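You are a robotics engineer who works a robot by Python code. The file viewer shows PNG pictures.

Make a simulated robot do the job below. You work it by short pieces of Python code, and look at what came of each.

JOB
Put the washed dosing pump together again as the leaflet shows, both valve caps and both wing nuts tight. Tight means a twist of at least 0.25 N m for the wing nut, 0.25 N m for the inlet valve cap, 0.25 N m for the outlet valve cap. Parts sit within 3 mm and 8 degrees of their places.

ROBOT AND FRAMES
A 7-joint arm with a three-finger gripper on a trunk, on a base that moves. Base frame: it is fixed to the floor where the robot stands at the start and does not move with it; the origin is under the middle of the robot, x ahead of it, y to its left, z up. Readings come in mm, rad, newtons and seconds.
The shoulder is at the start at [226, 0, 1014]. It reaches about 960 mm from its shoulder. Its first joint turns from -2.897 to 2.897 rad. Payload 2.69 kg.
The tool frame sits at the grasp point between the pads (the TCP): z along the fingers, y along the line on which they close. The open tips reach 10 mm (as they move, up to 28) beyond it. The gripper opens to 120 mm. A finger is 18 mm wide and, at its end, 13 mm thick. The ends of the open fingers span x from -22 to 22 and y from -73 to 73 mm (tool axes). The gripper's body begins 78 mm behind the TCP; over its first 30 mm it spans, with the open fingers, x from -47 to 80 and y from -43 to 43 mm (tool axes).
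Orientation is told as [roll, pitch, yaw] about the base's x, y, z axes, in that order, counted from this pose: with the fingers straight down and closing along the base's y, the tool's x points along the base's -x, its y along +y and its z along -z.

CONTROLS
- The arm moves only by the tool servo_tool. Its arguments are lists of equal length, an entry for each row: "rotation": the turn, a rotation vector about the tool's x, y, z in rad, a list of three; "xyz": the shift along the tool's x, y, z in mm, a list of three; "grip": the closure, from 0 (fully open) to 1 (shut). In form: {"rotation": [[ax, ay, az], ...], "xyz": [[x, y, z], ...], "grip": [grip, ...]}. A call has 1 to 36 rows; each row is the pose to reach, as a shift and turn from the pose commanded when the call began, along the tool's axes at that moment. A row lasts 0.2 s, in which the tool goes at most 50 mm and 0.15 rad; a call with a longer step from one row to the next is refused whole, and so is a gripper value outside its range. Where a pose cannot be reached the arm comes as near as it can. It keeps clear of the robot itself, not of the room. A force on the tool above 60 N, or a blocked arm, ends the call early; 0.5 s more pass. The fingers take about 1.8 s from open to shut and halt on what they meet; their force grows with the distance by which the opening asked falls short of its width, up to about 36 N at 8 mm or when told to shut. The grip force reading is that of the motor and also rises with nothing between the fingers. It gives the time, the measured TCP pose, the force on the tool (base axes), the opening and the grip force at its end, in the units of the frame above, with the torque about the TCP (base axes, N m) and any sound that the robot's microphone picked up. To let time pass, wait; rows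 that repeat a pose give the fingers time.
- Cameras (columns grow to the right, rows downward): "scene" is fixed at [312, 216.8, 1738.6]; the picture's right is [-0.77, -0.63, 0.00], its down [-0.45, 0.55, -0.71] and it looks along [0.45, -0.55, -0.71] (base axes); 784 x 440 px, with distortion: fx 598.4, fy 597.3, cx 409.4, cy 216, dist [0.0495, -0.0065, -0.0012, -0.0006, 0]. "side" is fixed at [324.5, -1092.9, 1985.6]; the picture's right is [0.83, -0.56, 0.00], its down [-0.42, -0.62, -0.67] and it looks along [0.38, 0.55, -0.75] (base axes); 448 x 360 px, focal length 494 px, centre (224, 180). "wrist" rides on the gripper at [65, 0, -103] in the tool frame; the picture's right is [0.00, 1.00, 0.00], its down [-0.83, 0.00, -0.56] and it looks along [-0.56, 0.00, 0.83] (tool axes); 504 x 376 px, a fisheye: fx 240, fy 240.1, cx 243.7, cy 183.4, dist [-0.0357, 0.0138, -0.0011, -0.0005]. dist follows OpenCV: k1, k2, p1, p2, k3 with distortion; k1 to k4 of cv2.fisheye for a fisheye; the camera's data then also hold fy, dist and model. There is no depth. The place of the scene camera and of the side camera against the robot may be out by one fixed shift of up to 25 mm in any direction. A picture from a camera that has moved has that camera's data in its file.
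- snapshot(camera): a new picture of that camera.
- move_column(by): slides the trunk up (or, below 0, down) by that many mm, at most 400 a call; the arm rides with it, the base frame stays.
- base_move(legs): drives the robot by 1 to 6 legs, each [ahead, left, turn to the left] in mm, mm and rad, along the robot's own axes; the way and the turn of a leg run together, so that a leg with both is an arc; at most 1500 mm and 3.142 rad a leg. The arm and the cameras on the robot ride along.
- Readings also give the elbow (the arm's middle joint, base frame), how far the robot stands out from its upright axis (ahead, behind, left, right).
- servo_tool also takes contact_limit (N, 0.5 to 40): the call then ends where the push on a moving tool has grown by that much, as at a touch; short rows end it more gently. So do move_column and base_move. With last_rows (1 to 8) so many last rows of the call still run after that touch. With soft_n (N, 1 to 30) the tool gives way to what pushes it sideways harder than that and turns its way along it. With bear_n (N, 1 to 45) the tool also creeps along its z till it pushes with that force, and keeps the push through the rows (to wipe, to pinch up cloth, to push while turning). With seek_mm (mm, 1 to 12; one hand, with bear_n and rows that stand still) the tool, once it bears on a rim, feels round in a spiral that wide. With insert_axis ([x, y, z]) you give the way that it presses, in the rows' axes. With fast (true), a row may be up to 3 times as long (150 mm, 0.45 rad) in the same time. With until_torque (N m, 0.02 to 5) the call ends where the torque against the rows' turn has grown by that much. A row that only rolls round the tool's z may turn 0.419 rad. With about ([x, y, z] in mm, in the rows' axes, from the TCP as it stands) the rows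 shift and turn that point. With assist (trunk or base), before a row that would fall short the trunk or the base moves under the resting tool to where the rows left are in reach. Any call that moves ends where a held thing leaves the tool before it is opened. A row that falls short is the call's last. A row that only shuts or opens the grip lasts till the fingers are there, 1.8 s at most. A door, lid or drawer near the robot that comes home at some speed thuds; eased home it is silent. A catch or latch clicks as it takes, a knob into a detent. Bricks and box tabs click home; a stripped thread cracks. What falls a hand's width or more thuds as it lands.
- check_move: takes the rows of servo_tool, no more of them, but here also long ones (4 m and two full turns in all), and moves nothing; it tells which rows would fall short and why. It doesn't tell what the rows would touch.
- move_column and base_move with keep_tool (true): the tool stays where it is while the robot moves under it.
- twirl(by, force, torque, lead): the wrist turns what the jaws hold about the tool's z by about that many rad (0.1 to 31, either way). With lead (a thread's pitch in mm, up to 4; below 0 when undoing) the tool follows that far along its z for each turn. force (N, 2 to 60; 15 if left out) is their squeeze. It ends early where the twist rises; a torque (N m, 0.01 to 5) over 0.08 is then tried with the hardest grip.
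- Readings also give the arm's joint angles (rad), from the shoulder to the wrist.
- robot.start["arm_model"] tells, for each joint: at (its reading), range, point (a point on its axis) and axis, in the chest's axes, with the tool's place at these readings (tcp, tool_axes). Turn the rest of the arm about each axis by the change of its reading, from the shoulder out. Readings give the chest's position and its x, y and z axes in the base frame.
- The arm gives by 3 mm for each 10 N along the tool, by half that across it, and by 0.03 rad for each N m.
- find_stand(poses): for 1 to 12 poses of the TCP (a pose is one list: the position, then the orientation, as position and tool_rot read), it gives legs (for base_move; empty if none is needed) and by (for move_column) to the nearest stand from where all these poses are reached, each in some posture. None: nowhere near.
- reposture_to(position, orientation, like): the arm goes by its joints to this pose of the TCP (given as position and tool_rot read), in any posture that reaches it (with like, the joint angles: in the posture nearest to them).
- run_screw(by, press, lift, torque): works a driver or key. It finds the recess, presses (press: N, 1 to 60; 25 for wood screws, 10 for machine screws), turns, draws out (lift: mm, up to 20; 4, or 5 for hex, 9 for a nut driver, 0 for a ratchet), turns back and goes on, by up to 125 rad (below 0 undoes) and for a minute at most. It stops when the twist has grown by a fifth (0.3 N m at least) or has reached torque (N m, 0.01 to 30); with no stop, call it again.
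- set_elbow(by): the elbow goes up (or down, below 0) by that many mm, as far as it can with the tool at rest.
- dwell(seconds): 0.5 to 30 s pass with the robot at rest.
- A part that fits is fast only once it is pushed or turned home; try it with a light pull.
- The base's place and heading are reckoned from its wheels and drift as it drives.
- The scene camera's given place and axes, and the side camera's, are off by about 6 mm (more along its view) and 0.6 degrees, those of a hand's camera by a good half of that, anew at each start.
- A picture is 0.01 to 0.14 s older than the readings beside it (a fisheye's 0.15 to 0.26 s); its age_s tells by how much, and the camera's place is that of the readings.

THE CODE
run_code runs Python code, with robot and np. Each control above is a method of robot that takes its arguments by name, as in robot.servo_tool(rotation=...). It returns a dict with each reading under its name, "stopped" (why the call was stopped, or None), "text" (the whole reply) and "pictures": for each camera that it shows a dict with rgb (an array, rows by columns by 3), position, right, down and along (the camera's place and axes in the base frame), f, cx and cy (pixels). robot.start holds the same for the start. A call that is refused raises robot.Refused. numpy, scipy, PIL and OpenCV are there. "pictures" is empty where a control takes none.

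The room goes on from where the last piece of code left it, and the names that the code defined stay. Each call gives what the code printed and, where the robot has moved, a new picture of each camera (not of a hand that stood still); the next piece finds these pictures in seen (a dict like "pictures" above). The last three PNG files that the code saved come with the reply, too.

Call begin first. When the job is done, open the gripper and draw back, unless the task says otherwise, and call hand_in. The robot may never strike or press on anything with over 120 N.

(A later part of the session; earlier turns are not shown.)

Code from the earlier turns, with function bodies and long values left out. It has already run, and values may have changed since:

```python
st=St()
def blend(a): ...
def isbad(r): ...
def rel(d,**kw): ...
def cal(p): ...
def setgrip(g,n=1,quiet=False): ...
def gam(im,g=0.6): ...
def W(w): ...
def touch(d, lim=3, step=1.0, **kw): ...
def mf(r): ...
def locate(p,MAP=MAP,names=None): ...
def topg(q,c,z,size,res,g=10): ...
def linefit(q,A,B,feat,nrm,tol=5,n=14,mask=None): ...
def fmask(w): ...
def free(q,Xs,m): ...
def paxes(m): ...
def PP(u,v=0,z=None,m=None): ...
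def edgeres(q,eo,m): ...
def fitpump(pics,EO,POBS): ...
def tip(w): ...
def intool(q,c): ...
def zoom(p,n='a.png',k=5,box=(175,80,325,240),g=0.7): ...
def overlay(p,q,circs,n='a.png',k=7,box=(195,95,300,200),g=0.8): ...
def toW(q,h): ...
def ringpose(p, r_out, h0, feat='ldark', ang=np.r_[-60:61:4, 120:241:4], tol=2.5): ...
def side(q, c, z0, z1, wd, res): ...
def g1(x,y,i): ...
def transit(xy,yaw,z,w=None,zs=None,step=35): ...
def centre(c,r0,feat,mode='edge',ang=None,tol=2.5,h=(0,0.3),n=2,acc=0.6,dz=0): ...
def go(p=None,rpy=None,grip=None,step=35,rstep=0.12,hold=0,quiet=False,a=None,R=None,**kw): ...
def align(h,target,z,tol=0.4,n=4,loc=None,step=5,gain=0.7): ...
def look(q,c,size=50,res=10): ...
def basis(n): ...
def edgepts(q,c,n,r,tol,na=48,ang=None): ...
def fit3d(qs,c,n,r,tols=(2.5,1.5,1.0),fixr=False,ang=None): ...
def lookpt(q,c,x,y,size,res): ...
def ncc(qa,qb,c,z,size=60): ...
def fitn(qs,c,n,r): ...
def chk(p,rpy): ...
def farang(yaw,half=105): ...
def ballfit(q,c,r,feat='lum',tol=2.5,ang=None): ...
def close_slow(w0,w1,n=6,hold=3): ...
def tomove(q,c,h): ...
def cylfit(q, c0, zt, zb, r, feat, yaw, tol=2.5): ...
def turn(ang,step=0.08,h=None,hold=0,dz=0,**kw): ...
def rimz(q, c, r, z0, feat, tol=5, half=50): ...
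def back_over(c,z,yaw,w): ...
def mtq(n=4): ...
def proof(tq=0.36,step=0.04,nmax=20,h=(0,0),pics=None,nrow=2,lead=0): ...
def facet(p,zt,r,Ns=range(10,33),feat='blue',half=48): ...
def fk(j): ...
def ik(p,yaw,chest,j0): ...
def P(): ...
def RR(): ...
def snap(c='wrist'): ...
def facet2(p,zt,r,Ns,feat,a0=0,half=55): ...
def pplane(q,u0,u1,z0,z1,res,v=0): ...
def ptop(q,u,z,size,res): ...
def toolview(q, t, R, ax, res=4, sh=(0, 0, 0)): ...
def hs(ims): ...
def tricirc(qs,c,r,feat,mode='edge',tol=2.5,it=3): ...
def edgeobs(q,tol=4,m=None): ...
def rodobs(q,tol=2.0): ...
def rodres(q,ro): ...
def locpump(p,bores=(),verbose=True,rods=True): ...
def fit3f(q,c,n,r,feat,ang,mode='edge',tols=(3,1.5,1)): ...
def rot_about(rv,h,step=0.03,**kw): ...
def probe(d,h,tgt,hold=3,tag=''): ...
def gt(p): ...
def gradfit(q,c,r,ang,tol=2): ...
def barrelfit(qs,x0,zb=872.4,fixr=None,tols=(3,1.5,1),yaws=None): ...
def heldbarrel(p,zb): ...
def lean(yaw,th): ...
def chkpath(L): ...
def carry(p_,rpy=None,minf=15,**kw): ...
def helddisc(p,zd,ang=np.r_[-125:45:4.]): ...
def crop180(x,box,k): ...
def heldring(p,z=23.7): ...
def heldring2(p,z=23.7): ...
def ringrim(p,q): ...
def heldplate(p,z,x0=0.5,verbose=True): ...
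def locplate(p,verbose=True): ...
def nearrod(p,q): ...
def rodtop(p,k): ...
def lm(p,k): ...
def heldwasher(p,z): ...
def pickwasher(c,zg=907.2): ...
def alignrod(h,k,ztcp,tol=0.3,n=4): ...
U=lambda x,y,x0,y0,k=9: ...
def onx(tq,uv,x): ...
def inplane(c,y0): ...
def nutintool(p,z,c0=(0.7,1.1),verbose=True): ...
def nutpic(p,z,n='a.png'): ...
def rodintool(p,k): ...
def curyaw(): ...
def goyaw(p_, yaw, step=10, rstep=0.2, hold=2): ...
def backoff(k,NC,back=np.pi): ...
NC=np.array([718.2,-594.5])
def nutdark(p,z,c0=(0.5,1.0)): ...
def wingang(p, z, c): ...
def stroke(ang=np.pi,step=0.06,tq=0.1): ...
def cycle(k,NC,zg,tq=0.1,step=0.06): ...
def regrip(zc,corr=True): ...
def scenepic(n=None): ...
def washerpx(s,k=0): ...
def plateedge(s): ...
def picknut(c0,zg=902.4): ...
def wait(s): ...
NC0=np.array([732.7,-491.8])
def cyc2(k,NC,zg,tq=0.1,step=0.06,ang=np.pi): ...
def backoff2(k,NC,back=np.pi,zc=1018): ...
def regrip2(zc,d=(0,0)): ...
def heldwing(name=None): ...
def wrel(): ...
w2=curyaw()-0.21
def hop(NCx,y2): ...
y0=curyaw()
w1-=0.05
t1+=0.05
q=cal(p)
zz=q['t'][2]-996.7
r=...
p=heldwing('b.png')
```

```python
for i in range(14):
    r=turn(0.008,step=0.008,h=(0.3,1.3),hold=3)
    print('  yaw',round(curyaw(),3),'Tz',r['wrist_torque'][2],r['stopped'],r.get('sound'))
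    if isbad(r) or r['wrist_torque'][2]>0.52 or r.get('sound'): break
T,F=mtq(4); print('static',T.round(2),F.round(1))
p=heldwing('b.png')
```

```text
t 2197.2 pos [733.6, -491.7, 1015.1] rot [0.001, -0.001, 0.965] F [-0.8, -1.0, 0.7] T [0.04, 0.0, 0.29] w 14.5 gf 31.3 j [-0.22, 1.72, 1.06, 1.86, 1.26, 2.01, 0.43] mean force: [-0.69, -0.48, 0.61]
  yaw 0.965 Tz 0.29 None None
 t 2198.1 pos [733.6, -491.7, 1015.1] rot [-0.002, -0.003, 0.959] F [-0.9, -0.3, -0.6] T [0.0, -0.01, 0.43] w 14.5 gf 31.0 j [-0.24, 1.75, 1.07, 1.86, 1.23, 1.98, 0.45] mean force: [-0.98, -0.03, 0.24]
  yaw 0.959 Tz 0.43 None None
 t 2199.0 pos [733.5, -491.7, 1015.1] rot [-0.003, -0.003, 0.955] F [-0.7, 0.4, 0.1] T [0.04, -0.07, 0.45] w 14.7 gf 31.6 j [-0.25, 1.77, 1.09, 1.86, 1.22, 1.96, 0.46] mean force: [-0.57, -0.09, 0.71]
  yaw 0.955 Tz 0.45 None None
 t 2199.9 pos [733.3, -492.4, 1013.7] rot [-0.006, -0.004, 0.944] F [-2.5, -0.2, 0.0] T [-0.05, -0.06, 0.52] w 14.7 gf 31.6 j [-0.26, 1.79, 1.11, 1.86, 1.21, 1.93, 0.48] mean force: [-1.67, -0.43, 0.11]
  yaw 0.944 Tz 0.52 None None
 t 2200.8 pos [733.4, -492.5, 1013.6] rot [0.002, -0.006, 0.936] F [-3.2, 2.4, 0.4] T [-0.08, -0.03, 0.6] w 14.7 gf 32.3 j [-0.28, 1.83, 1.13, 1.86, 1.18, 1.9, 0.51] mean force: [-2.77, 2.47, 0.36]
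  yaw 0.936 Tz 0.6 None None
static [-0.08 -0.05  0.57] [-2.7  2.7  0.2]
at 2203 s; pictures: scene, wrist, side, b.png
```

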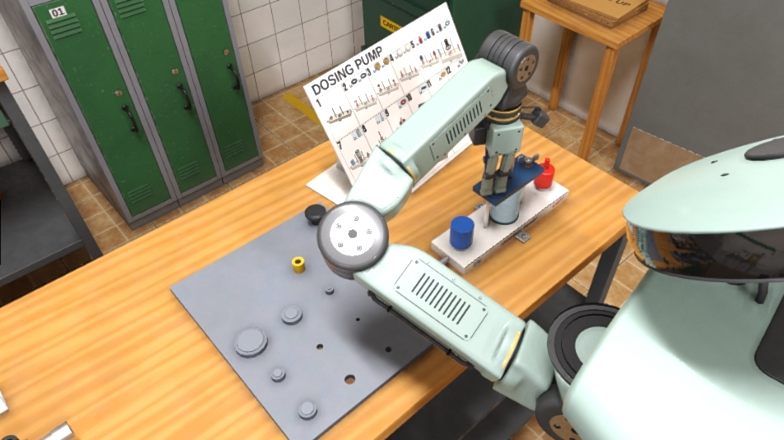

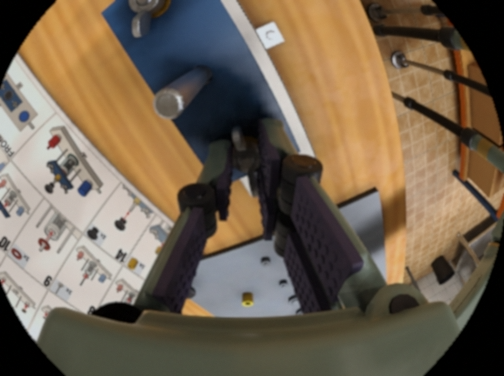

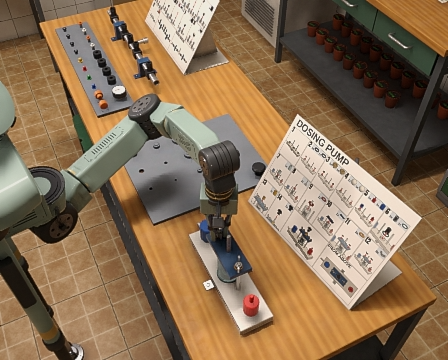

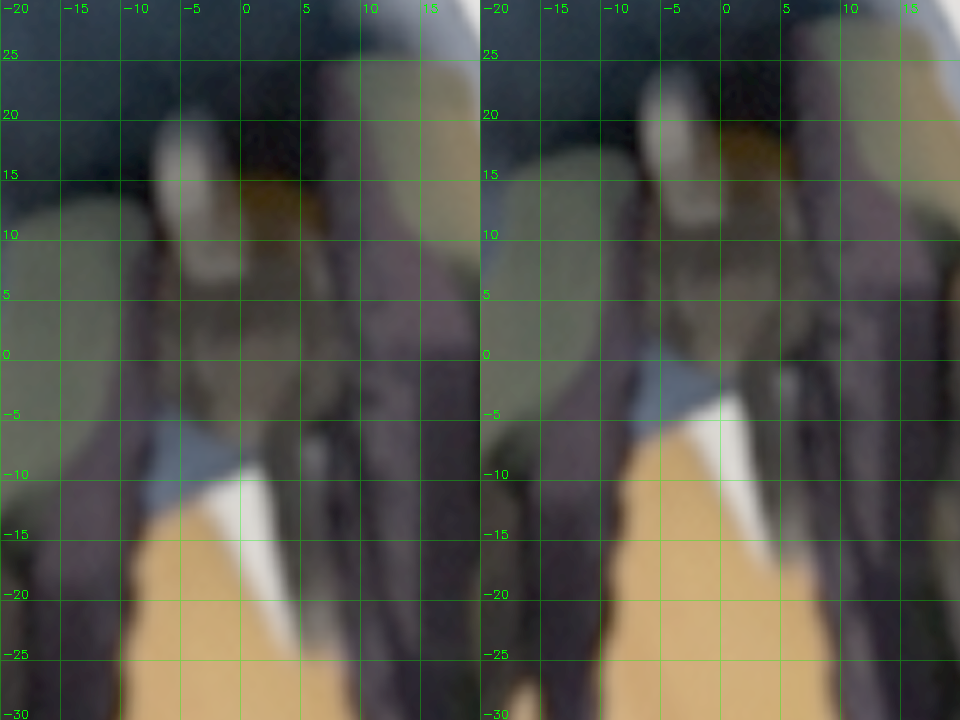

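```python
r=turn(-0.025,step=0.0125,h=(0.3,1.3),hold=2)
setgrip(W(27),n=4,quiet=True); blend(1)
r=rel([0,0,1042-P()[2]],step=6,a=0,hold=2,quiet=True); assert not isbad(r); blend(1)
p=snap(); q=cal(p); zz=q['t'][2]-996.3; a=nutdark(p,zz); w=wingang(p,zz,a[0]); print(a,w,curyaw())
nutpic(p,zz,'b.png')
d=hop(NC,w1); print(d)
```

```text
t 2205.7 pos [733.5, -492.4, 1013.6] rot [0.001, -0.006, 0.949] F [-1.7, 3.9, -0.1] T [0.01, 0.01, 0.26] w 14.7 gf 31.9 j [-0.3, 1.89, 1.17, 1.85, 1.14, 1.85, 0.52] mean force: [-1.48, 3.14, 0.3]
(array([ 3.85,  2.26, 44.24]), np.float64(4.254726755860048), 0.1922056384643458) (np.float64(0.12000000000000055), np.float64(66.5678669112798)) 0.94
 t 2221.4 pos [716.3, -594.3, 1041.0] rot [0.002, -0.006, -2.253] F [0.9, -0.1, -0.2] T [-0.01, -0.02, -0.02] w 27.6 gf 0.0 j [-0.03, 2.03, 1.31, 1.59, 1.09, 1.78, -2.57] mean force: [-0.03, -0.28, -0.14]
(array([-3.63,  1.76, 44.11]), np.float64(3.7863542640595287), 0.44986387530463934) (np.float64(-0.5), np.float64(97.08260376685277))
[194.25 196.   198.35 181.8  177.9  173.8 ]
[-1.5   0.46]
at 2221 s; pictures: scene, wrist, side, b.png, a.png, c.png
```

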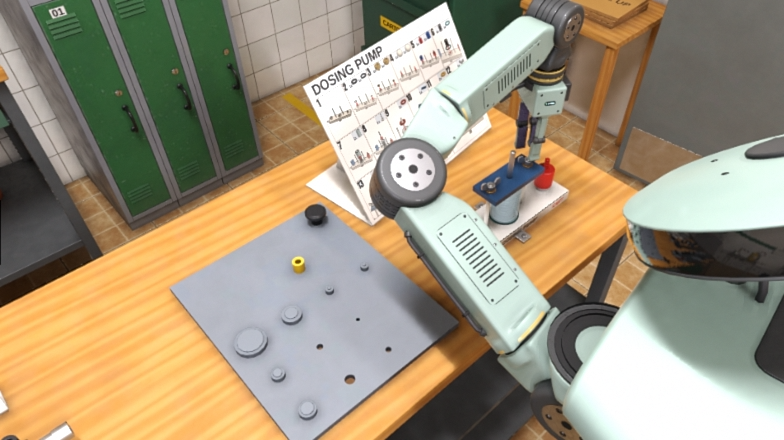

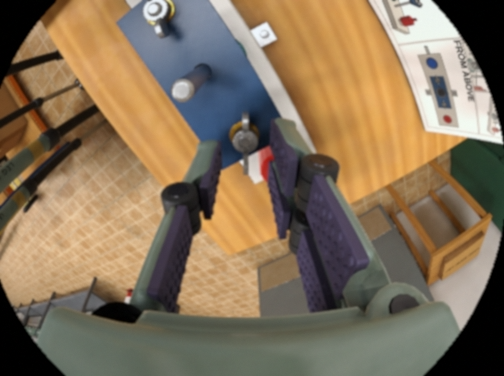

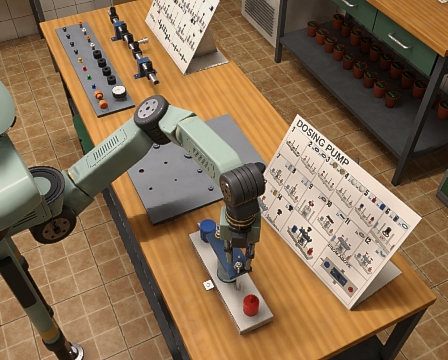

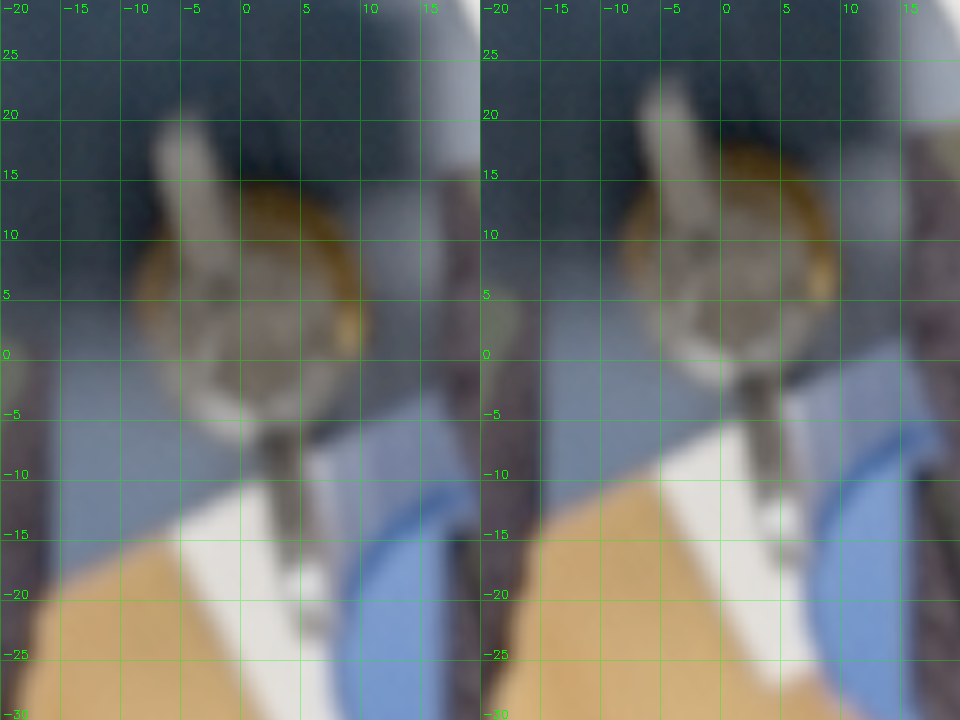

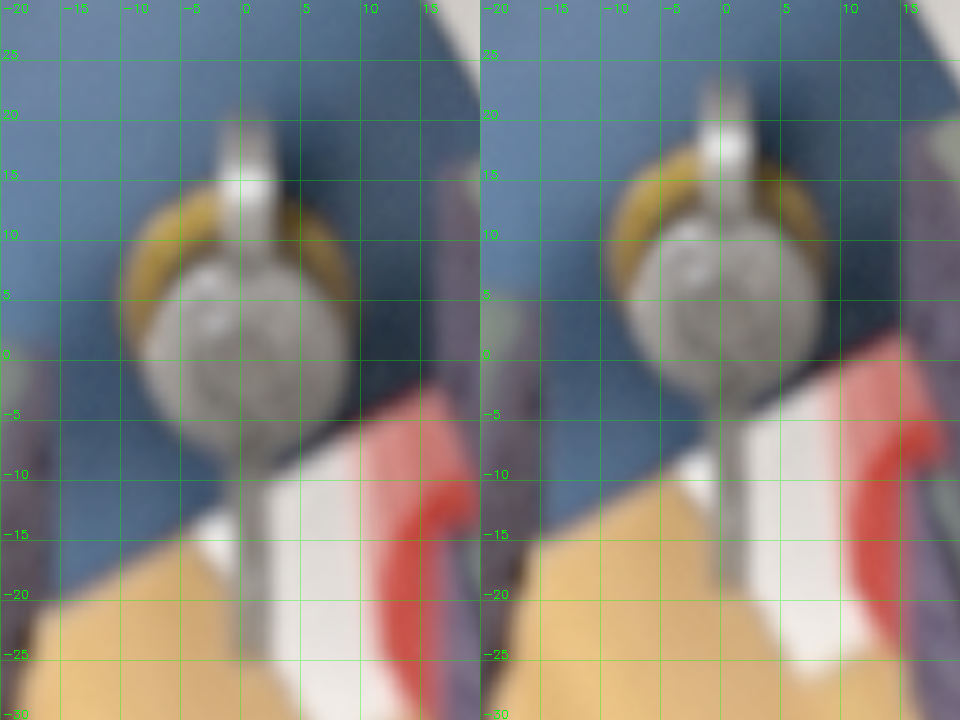

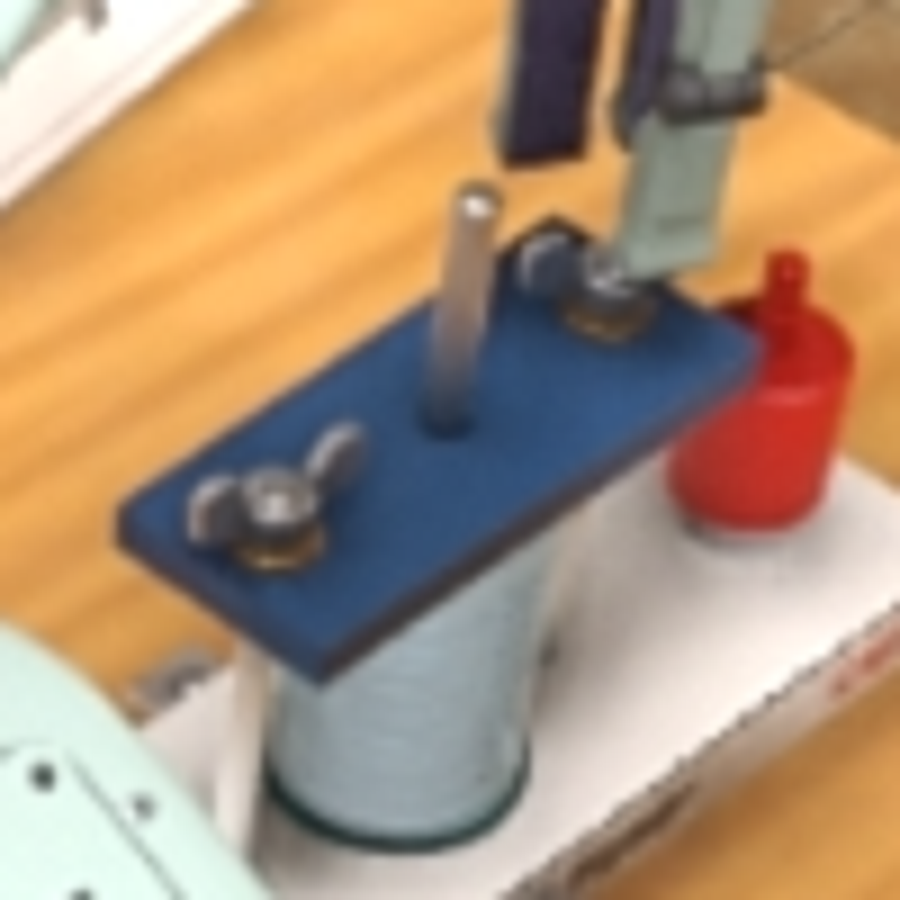

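```python
w2=1.21
regrip2(1017.4,(-0.3,-0.9))
for i in range(3):
    r=turn(np.pi/3,step=0.04,h=(0.3,1.3),bear_n=2,until_torque=0.3)
    if isbad(r): break
p=heldwing('b.png')
backoff2(1,NC,np.pi+0.05)
p=snap(); q=cal(p); zz=q['t'][2]-997; nutpic(p,zz,'a.png'); print(curyaw(),plateedge(scenepic('c.png')))
```

```text
t 2225.7 pos [716.2, -593.9, 1019.4] rot [0.002, -0.001, -2.251] F [4.1, -1.7, 0.4] T [0.0, -0.09, -0.01] w 14.9 gf 35.9 j [-0.04, 2.01, 1.34, 1.64, 1.11, 1.74, -2.58] mean force: [2.21, -1.15, -0.02]
 t 2231.5 pos [718.4, -594.6, 1018.1] rot [0.002, -0.001, 2.989] F [1.8, -1.9, 2.3] T [-0.08, -0.1, 0.1] w 14.6 gf 36.0 j [-0.01, 1.9, 1.25, 1.64, 1.2, 1.85, -1.58]
 t 2237.3 pos [718.3, -594.4, 1019.6] rot [0.0, 0.003, 1.938] F [0.0, 0.1, 4.0] T [-0.02, 0.01, 0.14] w 14.6 gf 36.0 j [0.02, 1.82, 1.18, 1.64, 1.28, 1.93, -0.56]
 t 2243.1 pos [717.9, -594.7, 1017.8] rot [-0.001, 0.0, 0.9] F [3.0, 2.3, 2.5] T [0.03, -0.01, 0.26] w 13.8 gf 36.0 j [0.06, 1.76, 1.12, 1.64, 1.34, 2.0, 0.46]
 t 2251.7 pos [717.9, -593.5, 1043.6] rot [-0.006, -0.005, -2.191] F [0.3, -0.4, -0.9] T [-0.01, 0.03, 0.01] w 25.1 gf 0.1 j [-0.04, 2.07, 1.34, 1.59, 1.05, 1.76, -2.61] mean force: [0.18, -0.63, 0.15]
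 t 2252.6 pos [716.4, -592.4, 1040.2] rot [0.004, 0.001, -2.191] F [-0.6, -1.2, 1.2] T [0.03, -0.01, 0.0] w 25.1 gf 0.0 j [-0.04, 2.05, 1.33, 1.61, 1.08, 1.76, -2.62] mean force: [-0.42, 0.15, -0.16]
4.092185307179587 [194.1  195.9  198.3  181.7  177.85 173.8 ]
at 2253 s; pictures: scene, wrist, side, b.png, a.png, c.png
```

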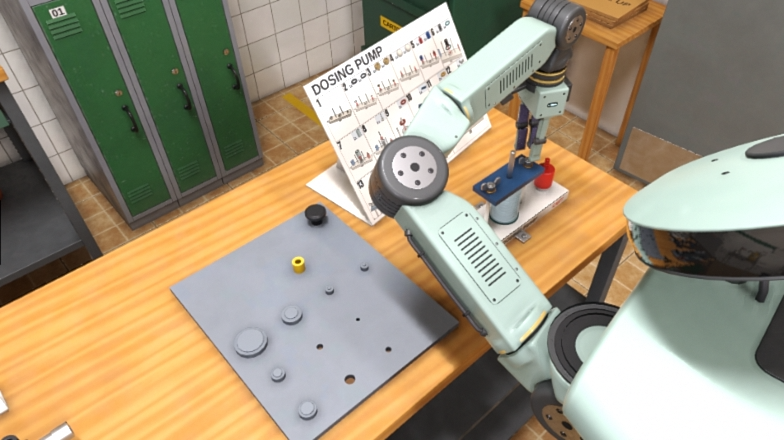

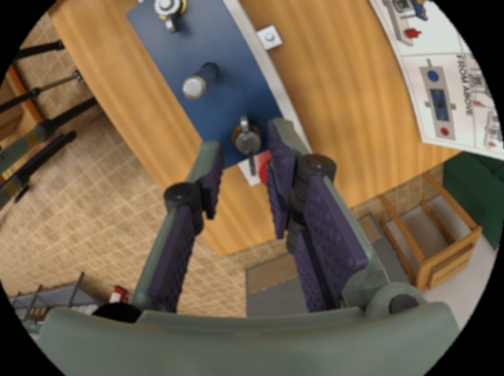

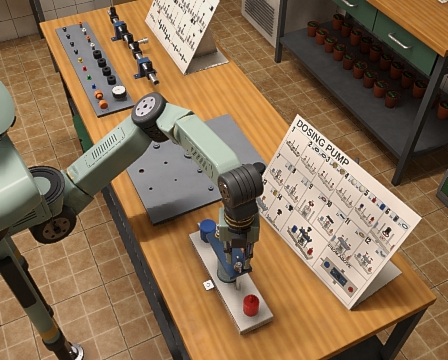

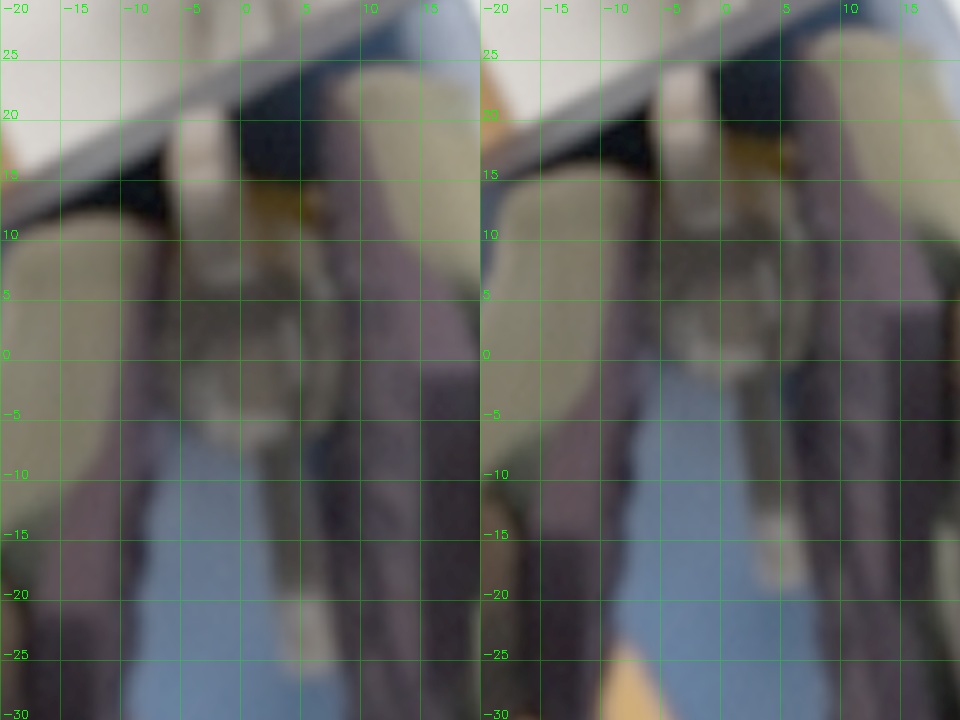

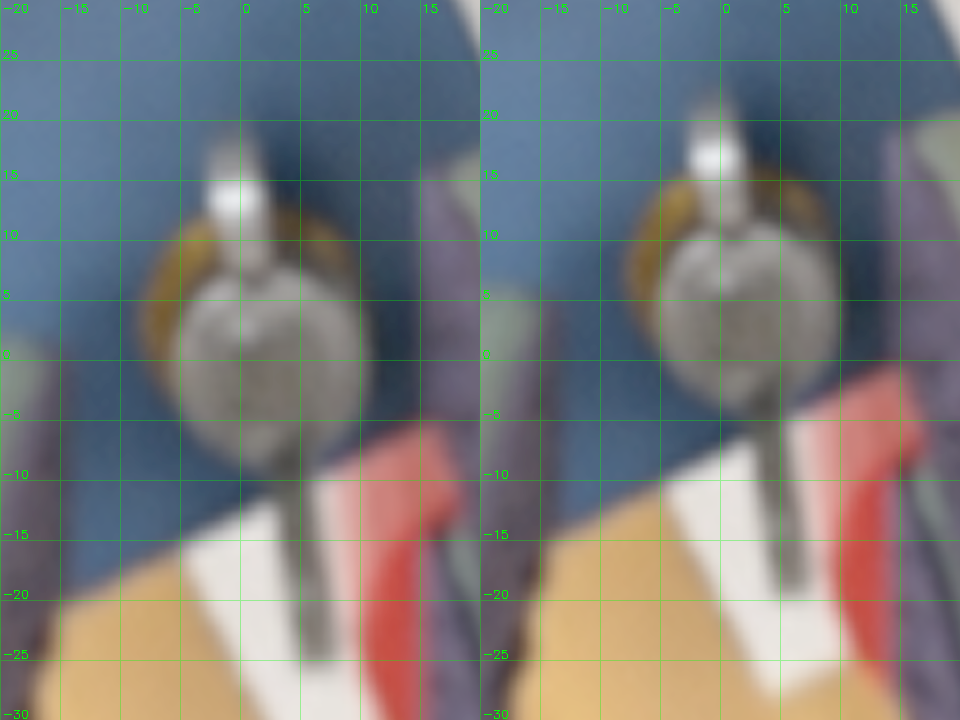

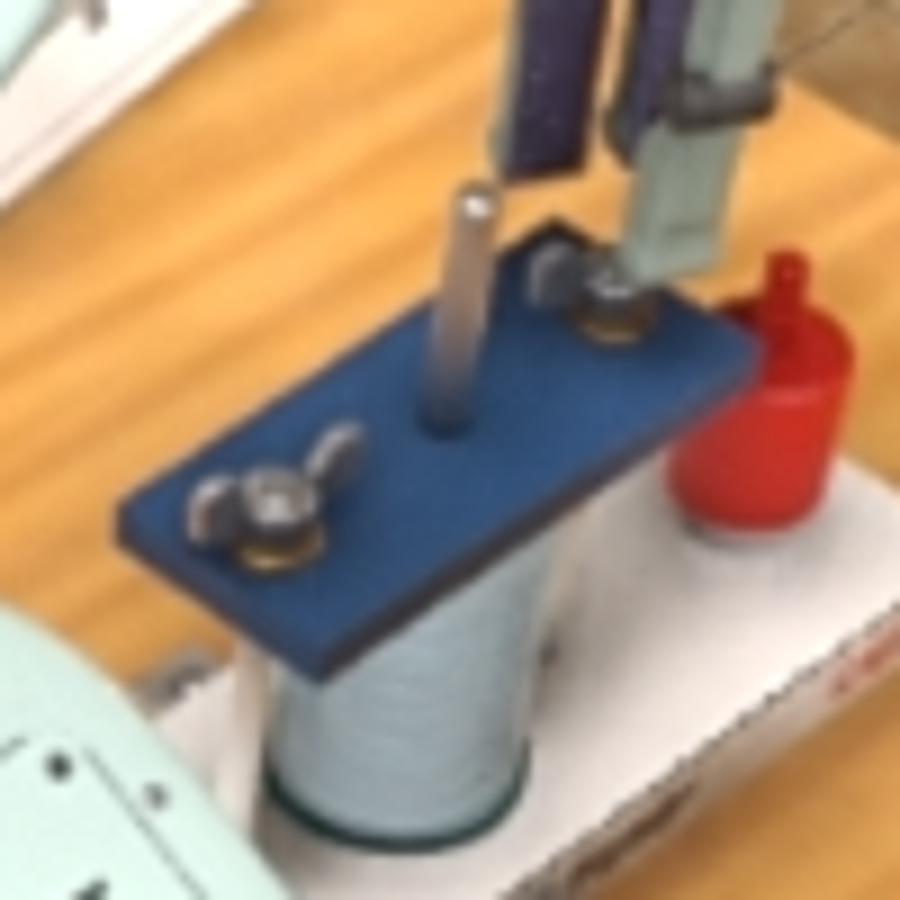

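```python
r=go(st.cp,[0,0,curyaw()+0.05],a=0,hold=2,quiet=True)
regrip2(1017.0,(-0.8,1.2))
for i in range(18):
    y=curyaw()
    r=turn(0.3 if y>1.7 else 0.15,step=0.02 if y>1.7 else 0.01,h=(0.3,1.3),bear_n=2,until_torque=0.5 if i<1 else 0.42)
    print('  yaw',round(curyaw(),3),'Tz',r['wrist_torque'][2],r['stopped'],r.get('sound'))
    if isbad(r) or r['wrist_torque'][2]>0.62 or curyaw()<0.9 or r.get('sound'): break
p=heldwing('b.png'); print(plateedge(scenepic('c.png')))
```

```text
t 2257.9 pos [717.2, -594.8, 1016.6] rot [0.006, 0.0, -2.138] F [2.5, -1.6, -0.9] T [-0.04, -0.01, 0.06] w 14.6 gf 33.5 j [-0.05, 2.04, 1.37, 1.65, 1.09, 1.71, -2.68] mean force: [1.28, -0.9, 0.21]
 t 2261.3 pos [717.2, -595.0, 1016.4] rot [-0.003, 0.003, -2.429] F [-0.2, -0.6, 1.0] T [0.0, -0.03, 0.26] w 14.6 gf 31.9 j [-0.04, 2.0, 1.34, 1.64, 1.12, 1.75, -2.41]
  yaw 3.854 Tz 0.26 None None
 t 2264.6 pos [717.4, -594.8, 1016.4] rot [-0.001, 0.001, -2.731] F [-0.1, -1.1, 0.2] T [-0.04, 0.04, 0.33] w 14.6 gf 32.0 j [-0.03, 1.97, 1.32, 1.64, 1.14, 1.78, -2.12]
  yaw 3.552 Tz 0.33 None None
 t 2268.0 pos [717.5, -594.8, 1016.4] rot [-0.002, 0.002, -3.022] F [0.7, 0.1, 3.1] T [0.01, -0.04, 0.35] w 14.6 gf 32.7 j [-0.02, 1.94, 1.29, 1.64, 1.17, 1.81, -1.84]
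  yaw 3.261 Tz 0.35 None None
 t 2271.2 pos [717.7, -594.8, 1016.4] rot [-0.007, 0.0, 2.961] F [0.1, -0.7, 3.0] T [-0.03, -0.03, 0.46] w 14.6 gf 32.4 j [-0.01, 1.91, 1.27, 1.64, 1.2, 1.84, -1.55]
  yaw 2.961 Tz 0.46 None None
 t 2274.9 pos [717.2, -592.0, 1016.8] rot [-0.005, 0.002, 2.658] F [-2.1, -1.9, 3.1] T [0.0, 0.02, 0.42] w 14.6 gf 33.0 j [0.0, 1.89, 1.24, 1.64, 1.22, 1.86, -1.26]
  yaw 2.658 Tz 0.42 None None
 t 2279.6 pos [717.3, -592.3, 1016.7] rot [-0.005, -0.001, 2.361] F [-2.7, -1.3, 2.5] T [0.06, 0.01, 0.53] w 15.5 gf 33.6 j [0.01, 1.86, 1.22, 1.64, 1.24, 1.88, -0.97]
  yaw 2.361 Tz 0.53 None None
 t 2284.6 pos [716.9, -594.8, 1016.9] rot [-0.006, 0.0, 2.064] F [-2.3, -2.8, 2.7] T [0.05, -0.01, 0.72] w 16.0 gf 36.1 j [0.02, 1.84, 1.2, 1.64, 1.26, 1.91, -0.68]
  yaw 2.064 Tz 0.72 None None
[194.2  196.   198.3  181.4  177.65 173.65]
at 2285 s; pictures: scene, wrist, side, b.png, c.png
```

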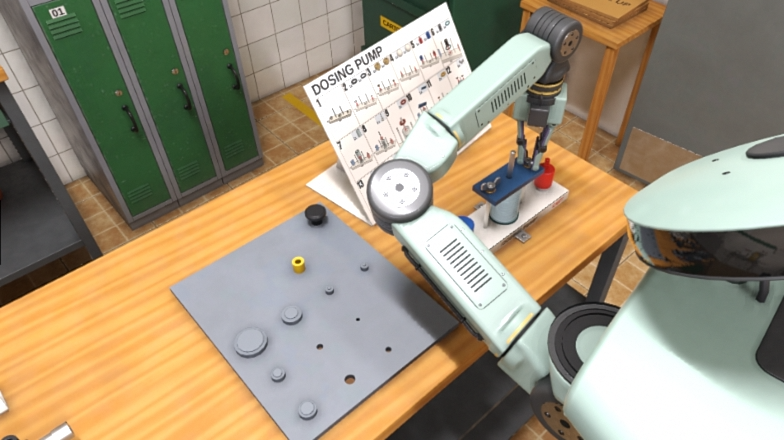

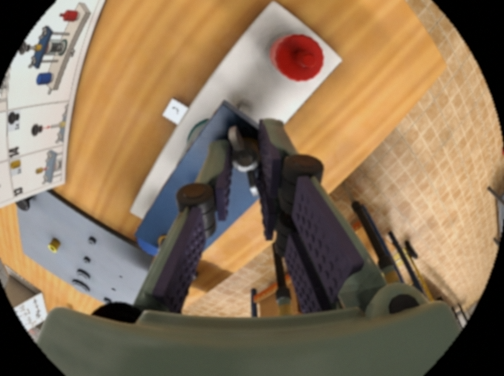

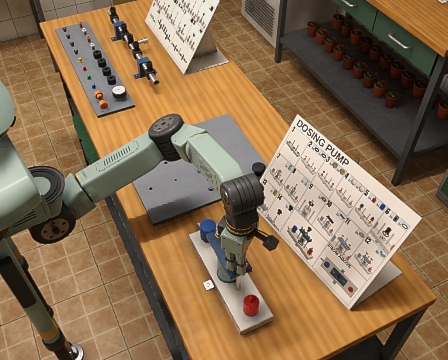

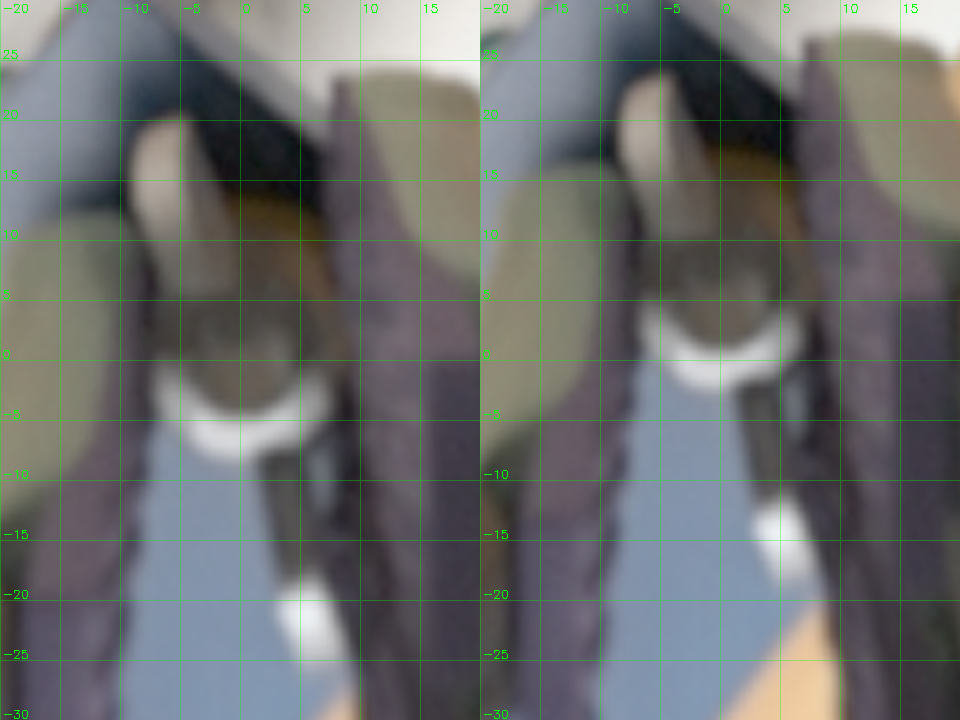

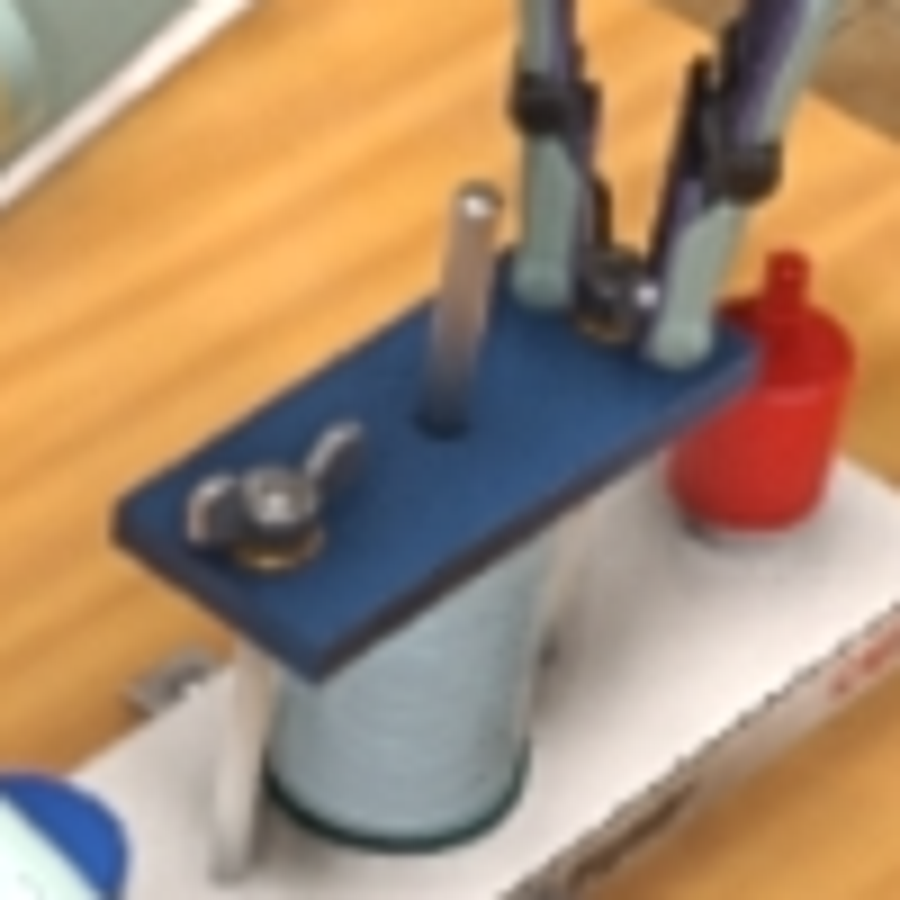

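```python
T,F=mtq(3); print('static',T.round(2),F.round(1))
for i in range(25):
    r=turn(0.01,step=0.01,h=(0.3,1.3),hold=4)
    print('  yaw',round(curyaw(),3),'Tz',r['wrist_torque'][2],r['stopped'],r.get('sound'))
    if isbad(r) or r['wrist_torque'][2]>0.56 or r.get('sound'): break
T,F=mtq(6); print('static',T.round(2),F.round(1))
p=heldwing('b.png')
```

```text
static [ 0.03 -0.04  0.47] [-2.3 -2.2  2.4]
 t 2287.3 pos [717.2, -594.5, 1016.8] rot [-0.007, 0.002, 2.043] F [-2.5, -1.8, 3.5] T [0.03, 0.02, 0.41] w 15.3 gf 33.8 j [0.01, 1.86, 1.22, 1.64, 1.25, 1.89, -0.65] mean force: [-2.15, -2.17, 2.65]
  yaw 2.043 Tz 0.41 None None
 t 2288.4 pos [717.3, -594.3, 1016.8] rot [-0.007, 0.002, 2.036] F [-1.4, -1.3, 2.4] T [0.04, -0.04, 0.37] w 14.6 gf 33.3 j [0.0, 1.89, 1.24, 1.64, 1.23, 1.86, -0.64] mean force: [-1.69, -2.01, 2.55]
  yaw 2.036 Tz 0.37 None None
 t 2289.5 pos [717.2, -594.3, 1016.8] rot [-0.008, 0.0, 2.026] F [-0.4, -1.1, 2.7] T [0.03, -0.03, 0.35] w 14.6 gf 32.9 j [0.0, 1.89, 1.24, 1.64, 1.23, 1.86, -0.63] mean force: [-0.34, -1.66, 2.6]
  yaw 2.026 Tz 0.35 None None
 t 2290.6 pos [718.2, -594.8, 1017.3] rot [-0.005, 0.002, 2.012] F [-1.9, -1.6, 1.9] T [0.04, -0.01, 0.33] w 14.6 gf 33.1 j [0.0, 1.88, 1.24, 1.64, 1.23, 1.86, -0.61] mean force: [-0.77, -1.46, 2.98]
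  yaw 2.012 Tz 0.33 None None
 t 2291.7 pos [718.2, -594.8, 1017.3] rot [-0.007, 0.003, 2.001] F [0.2, -0.3, 2.7] T [0.01, 0.02, 0.3] w 14.6 gf 33.0 j [0.0, 1.88, 1.24, 1.64, 1.23, 1.86, -0.61] mean force: [0.05, -1.04, 2.9]
  yaw 2.001 Tz 0.3 None None
 t 2292.8 pos [718.2, -594.8, 1017.2] rot [-0.008, -0.001, 1.992] F [-0.8, -0.4, 3.1] T [0.09, -0.03, 0.32] w 14.6 gf 32.3 j [0.0, 1.88, 1.24, 1.64, 1.23, 1.86, -0.6] mean force: [0.08, -0.77, 2.66]
  yaw 1.992 Tz 0.32 None None
 t 2293.9 pos [718.3, -594.7, 1017.2] rot [-0.003, 0.001, 1.986] F [-0.3, -0.1, 1.9] T [0.07, -0.08, 0.29] w 14.6 gf 32.8 j [0.0, 1.88, 1.24, 1.64, 1.23, 1.86, -0.59] mean force: [0.34, -0.79, 2.45]
  yaw 1.986 Tz 0.29 None None
 t 2295.0 pos [718.3, -594.7, 1017.2] rot [-0.006, 0.001, 1.975] F [-0.5, -1.1, 2.6] T [0.03, -0.03, 0.28] w 14.6 gf 32.7 j [0.0, 1.88, 1.24, 1.64, 1.23, 1.87, -0.58] mean force: [0.5, -0.25, 2.78]
  yaw 1.975 Tz 0.28 None None
 t 2296.1 pos [718.3, -594.7, 1017.2] rot [-0.006, 0.001, 1.964] F [-1.8, -2.0, 1.6] T [-0.04, -0.03, 0.3] w 14.6 gf 33.2 j [0.0, 1.88, 1.24, 1.64, 1.23, 1.87, -0.57] mean force: [-1.92, -1.83, 0.2]
  yaw 1.964 Tz 0.3 None None
 t 2297.2 pos [718.3, -594.7, 1017.2] rot [-0.001, 0.002, 1.953] F [-1.8, -1.0, 0.4] T [0.01, -0.03, 0.29] w 14.6 gf 33.0 j [0.0, 1.88, 1.24, 1.64, 1.23, 1.87, -0.56] mean force: [-1.91, -2.28, 0.37]
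  yaw 1.953 Tz 0.29 None None
 t 2298.3 pos [718.3, -594.7, 1017.2] rot [-0.003, 0.001, 1.944] F [-2.0, -1.8, 1.6] T [-0.01, -0.06, 0.29] w 14.6 gf 32.4 j [0.0, 1.88, 1.23, 1.64, 1.23, 1.87, -0.55] mean force: [-1.94, -2.01, 0.28]
  yaw 1.944 Tz 0.29 None None
 t 2299.4 pos [718.4, -594.7, 1017.2] rot [-0.004, 0.002, 1.932] F [-4.0, 1.1, 0.6] T [0.0, -0.02, 0.31] w 14.6 gf 32.4 j [0.0, 1.88, 1.23, 1.64, 1.23, 1.87, -0.54] mean force: [-3.98, 0.58, 0.43]
  yaw 1.932 Tz 0.31 None None
 t 2300.5 pos [718.4, -594.7, 1017.2] rot [-0.002, 0.002, 1.923] F [-3.1, -2.0, -0.3] T [0.03, -0.04, 0.26] w 14.6 gf 32.4 j [0.0, 1.87, 1.23, 1.64, 1.23, 1.87, -0.52] mean force: [-2.26, -2.24, 0.28]
  yaw 1.923 Tz 0.26 None None
 t 2301.6 pos [718.4, -594.7, 1017.2] rot [-0.002, 0.003, 1.911] F [-1.7, -2.1, 1.7] T [0.03, -0.01, 0.24] w 14.6 gf 32.5 j [0.0, 1.87, 1.23, 1.64, 1.23, 1.87, -0.52] mean force: [-1.82, -1.96, 3.02]
  yaw 1.911 Tz 0.24 None None
 t 2302.7 pos [718.4, -594.7, 1017.2] rot [-0.001, 0.001, 1.9] F [-3.2, 0.7, 2.9] T [0.03, 0.03, 0.3] w 14.6 gf 32.6 j [0.0, 1.87, 1.23, 1.64, 1.23, 1.87, -0.5] mean force: [-3.86, 0.52, 2.48]
  yaw 1.9 Tz 0.3 None None
 t 2303.8 pos [718.4, -594.7, 1017.2] rot [-0.001, 0.001, 1.89] F [-3.2, 0.2, 2.2] T [-0.02, -0.02, 0.29] w 14.6 gf 32.8 j [-0.0, 1.89, 1.24, 1.64, 1.22, 1.86, -0.49] mean force: [-3.81, 0.88, 2.71]
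  yaw 1.89 Tz 0.29 None None
 t 2304.9 pos [718.4, -594.7, 1017.2] rot [0.001, 0.002, 1.879] F [-3.0, 0.4, 2.1] T [-0.02, 0.0, 0.25] w 14.6 gf 32.3 j [-0.0, 1.88, 1.24, 1.64, 1.22, 1.86, -0.48] mean force: [-3.91, 0.73, 2.39]
  yaw 1.879 Tz 0.25 None None
 t 2306.0 pos [718.5, -594.7, 1017.2] rot [0.001, 0.001, 1.867] F [-3.6, 0.2, 2.6] T [0.0, -0.05, 0.3] w 14.6 gf 32.1 j [-0.0, 1.88, 1.24, 1.64, 1.22, 1.86, -0.47] mean force: [-3.98, 0.38, 2.56]
  yaw 1.867 Tz 0.3 None None
 t 2307.1 pos [718.5, -594.7, 1017.2] rot [0.001, 0.002, 1.857] F [-3.6, 1.1, 2.3] T [0.02, 0.02, 0.29] w 14.6 gf 31.9 j [-0.0, 1.88, 1.24, 1.64, 1.22, 1.86, -0.46] mean force: [-4.02, 0.41, 2.22]
  yaw 1.857 Tz 0.29 None None
 t 2308.2 pos [718.5, -594.7, 1017.2] rot [0.001, 0.002, 1.857] F [-1.3, -2.4, 3.1] T [-0.01, 0.03, 0.23] w 14.6 gf 33.2 j [-0.0, 1.88, 1.24, 1.64, 1.22, 1.86, -0.46] mean force: [-1.86, -2.14, 2.83]
  yaw 1.857 Tz 0.23 None None
 t 2309.3 pos [718.4, -594.8, 1017.2] rot [-0.003, 0.001, 1.841] F [-3.9, -0.4, 2.5] T [-0.02, 0.01, 0.3] w 14.6 gf 32.3 j [0.0, 1.88, 1.24, 1.64, 1.22, 1.86, -0.44] mean force: [-3.57, 0.08, 2.19]
  yaw 1.841 Tz 0.3 None None
 t 2310.4 pos [718.4, -594.8, 1017.2] rot [-0.003, 0.0, 1.831] F [-3.4, 1.0, 0.7] T [0.0, -0.03, 0.33] w 14.6 gf 32.5 j [0.0, 1.88, 1.24, 1.64, 1.23, 1.86, -0.43] mean force: [-3.96, 0.52, 0.23]
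  yaw 1.831 Tz 0.33 None None
 t 2311.5 pos [718.4, -594.8, 1017.2] rot [-0.002, -0.001, 1.82] F [-3.3, -0.3, -1.0] T [0.0, -0.02, 0.3] w 14.6 gf 32.9 j [0.0, 1.88, 1.24, 1.64, 1.23, 1.87, -0.42] mean force: [-3.79, 0.65, 0.53]
  yaw 1.82 Tz 0.3 None None
 t 2312.6 pos [718.4, -594.8, 1017.2] rot [-0.005, -0.003, 1.811] F [0.6, 0.3, -0.5] T [0.04, 0.02, 0.31] w 14.6 gf 32.9 j [0.0, 1.88, 1.24, 1.64, 1.23, 1.87, -0.41] mean force: [-0.82, -0.27, 0.31]
  yaw 1.811 Tz 0.31 None None
 t 2313.7 pos [718.4, -594.8, 1017.2] rot [-0.004, -0.003, 1.801] F [-1.8, -1.6, 0.6] T [0.02, 0.04, 0.3] w 14.6 gf 32.5 j [0.0, 1.88, 1.24, 1.64, 1.23, 1.87, -0.4] mean force: [-2.06, -1.73, 0.14]
  yaw 1.801 Tz 0.3 None None
static [-0.02 -0.01  0.24] [-2.2 -1.7  0.2]
at 2317 s; pictures: scene, wrist, side, b.png
```

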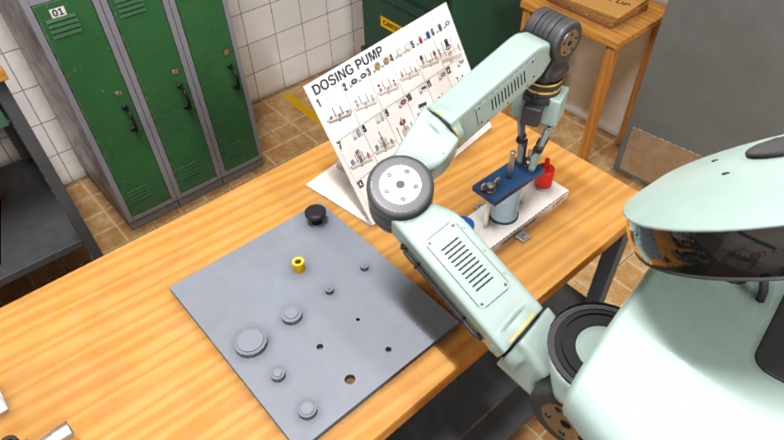

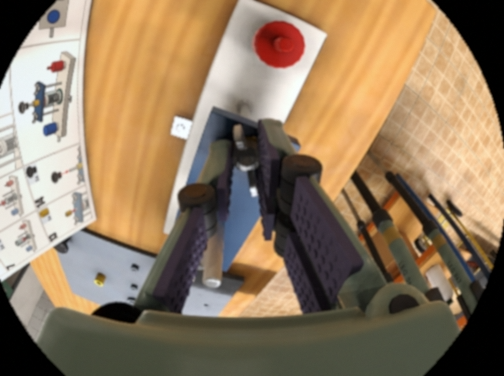

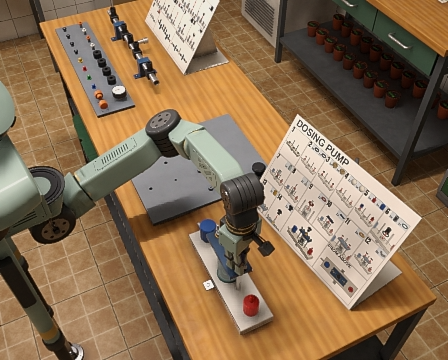

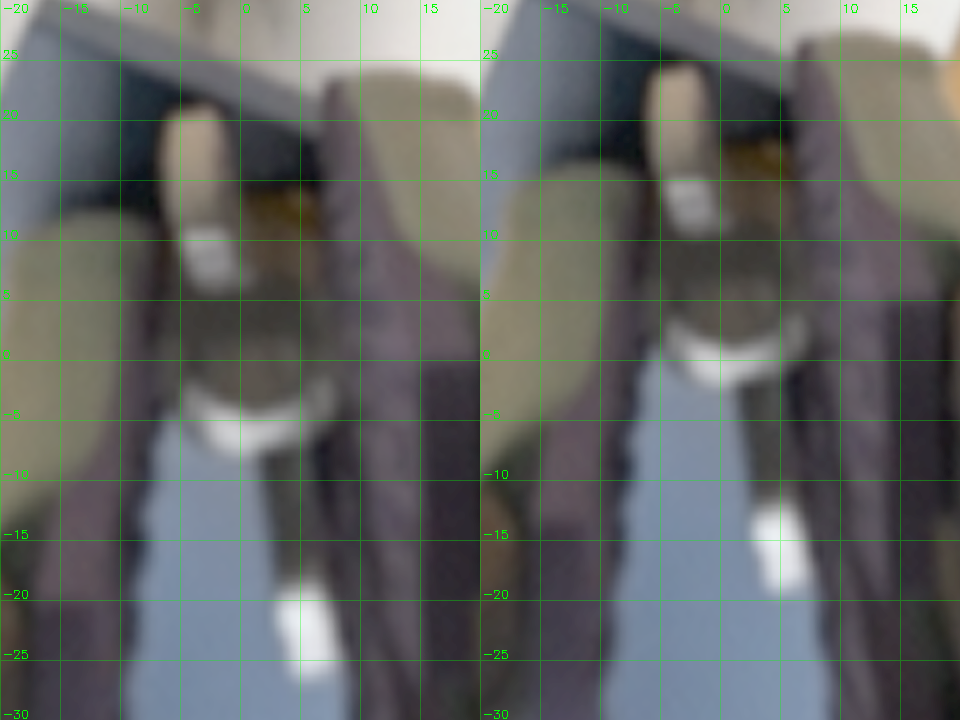

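```python
for i in range(14):
    r=turn(0.07,step=0.0025,h=(0.3,1.3),hold=2,until_torque=0.3)
    print('  yaw',round(curyaw(),3),'Tz',r['wrist_torque'][2],r['stopped'],r.get('sound'))
    if isbad(r) or r['wrist_torque'][2]>0.56 or r.get('sound'): break
T,F=mtq(4); print('static',T.round(2),F.round(1))
p=heldwing('b.png'); print(plateedge(scenepic('c.png')))
```

```text
t 2326.7 pos [718.6, -594.7, 1016.9] rot [0.0, -0.001, 1.731] F [-4.3, 0.3, -0.2] T [-0.03, -0.02, 0.13] w 14.6 gf 32.3 j [0.0, 1.87, 1.23, 1.64, 1.23, 1.87, -0.33] mean force: [-4.15, 1.02, -0.45]
  yaw 1.731 Tz 0.13 None None
 t 2333.0 pos [718.6, -594.8, 1016.9] rot [-0.004, -0.001, 1.661] F [0.2, 0.0, -0.2] T [-0.03, 0.01, 0.14] w 14.6 gf 32.5 j [0.01, 1.87, 1.23, 1.64, 1.24, 1.88, -0.27] mean force: [-0.17, 0.21, 0.17]
  yaw 1.661 Tz 0.14 None None
 t 2339.3 pos [718.7, -594.9, 1016.9] rot [-0.001, -0.003, 1.59] F [-3.5, 1.9, 0.1] T [-0.06, 0.02, 0.11] w 14.6 gf 32.5 j [-0.01, 1.92, 1.28, 1.64, 1.19, 1.83, -0.18] mean force: [-2.21, 2.33, -0.29]
  yaw 1.59 Tz 0.11 None None
 t 2345.6 pos [718.6, -594.9, 1016.9] rot [-0.002, -0.004, 1.52] F [-2.2, 2.6, -0.6] T [-0.01, -0.01, 0.14] w 14.6 gf 31.9 j [-0.01, 1.91, 1.27, 1.64, 1.2, 1.83, -0.11] mean force: [-1.59, 1.26, -0.17]
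  yaw 1.52 Tz 0.14 None None
 t 2351.9 pos [718.7, -594.9, 1016.9] rot [-0.003, -0.003, 1.45] F [-4.9, 0.7, 0.4] T [0.01, -0.02, 0.1] w 14.6 gf 32.1 j [-0.0, 1.91, 1.26, 1.64, 1.21, 1.84, -0.04] mean force: [-4.52, 1.56, -0.05]
  yaw 1.45 Tz 0.1 None None
 t 2358.2 pos [718.6, -595.0, 1016.8] rot [-0.006, -0.004, 1.381] F [-2.1, 3.1, 0.4] T [0.01, 0.01, 0.16] w 14.6 gf 32.2 j [-0.0, 1.9, 1.26, 1.64, 1.21, 1.85, 0.02] mean force: [-2.55, 3.15, 0.05]
  yaw 1.381 Tz 0.16 None None
 t 2364.5 pos [718.6, -595.1, 1016.8] rot [-0.008, -0.005, 1.311] F [-2.8, 2.1, 0.2] T [-0.06, -0.02, 0.18] w 14.6 gf 31.7 j [-0.0, 1.9, 1.25, 1.64, 1.22, 1.85, 0.09] mean force: [-2.25, 1.94, 0.28]
  yaw 1.311 Tz 0.18 None None
 t 2370.8 pos [718.7, -595.0, 1016.8] rot [-0.005, -0.001, 1.237] F [-2.9, 2.2, 0.1] T [-0.08, 0.0, 0.16] w 14.6 gf 31.8 j [0.0, 1.89, 1.25, 1.64, 1.22, 1.86, 0.16] mean force: [-2.16, 2.59, 0.02]
  yaw 1.237 Tz 0.16 None None
 t 2377.5 pos [718.6, -595.1, 1016.8] rot [-0.006, -0.002, 1.191] F [-0.3, 0.2, 0.1] T [0.0, -0.03, 0.17] w 14.6 gf 32.4 j [0.0, 1.88, 1.24, 1.64, 1.23, 1.86, 0.21] stopped in row 28: the torque grew by the amount asked; the commanded pose is now the measured one
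  yaw 1.191 Tz 0.17 stopped in row 28: the torque grew by the amount asked; the commanded pose is now the measured one None
static [-0.01 -0.    0.19] [-0.5  0.1 -0. ]
[194.1  195.95 198.3  181.1  177.35 173.5 ]
at 2380 s; pictures: scene, wrist, side, b.png, c.png
```

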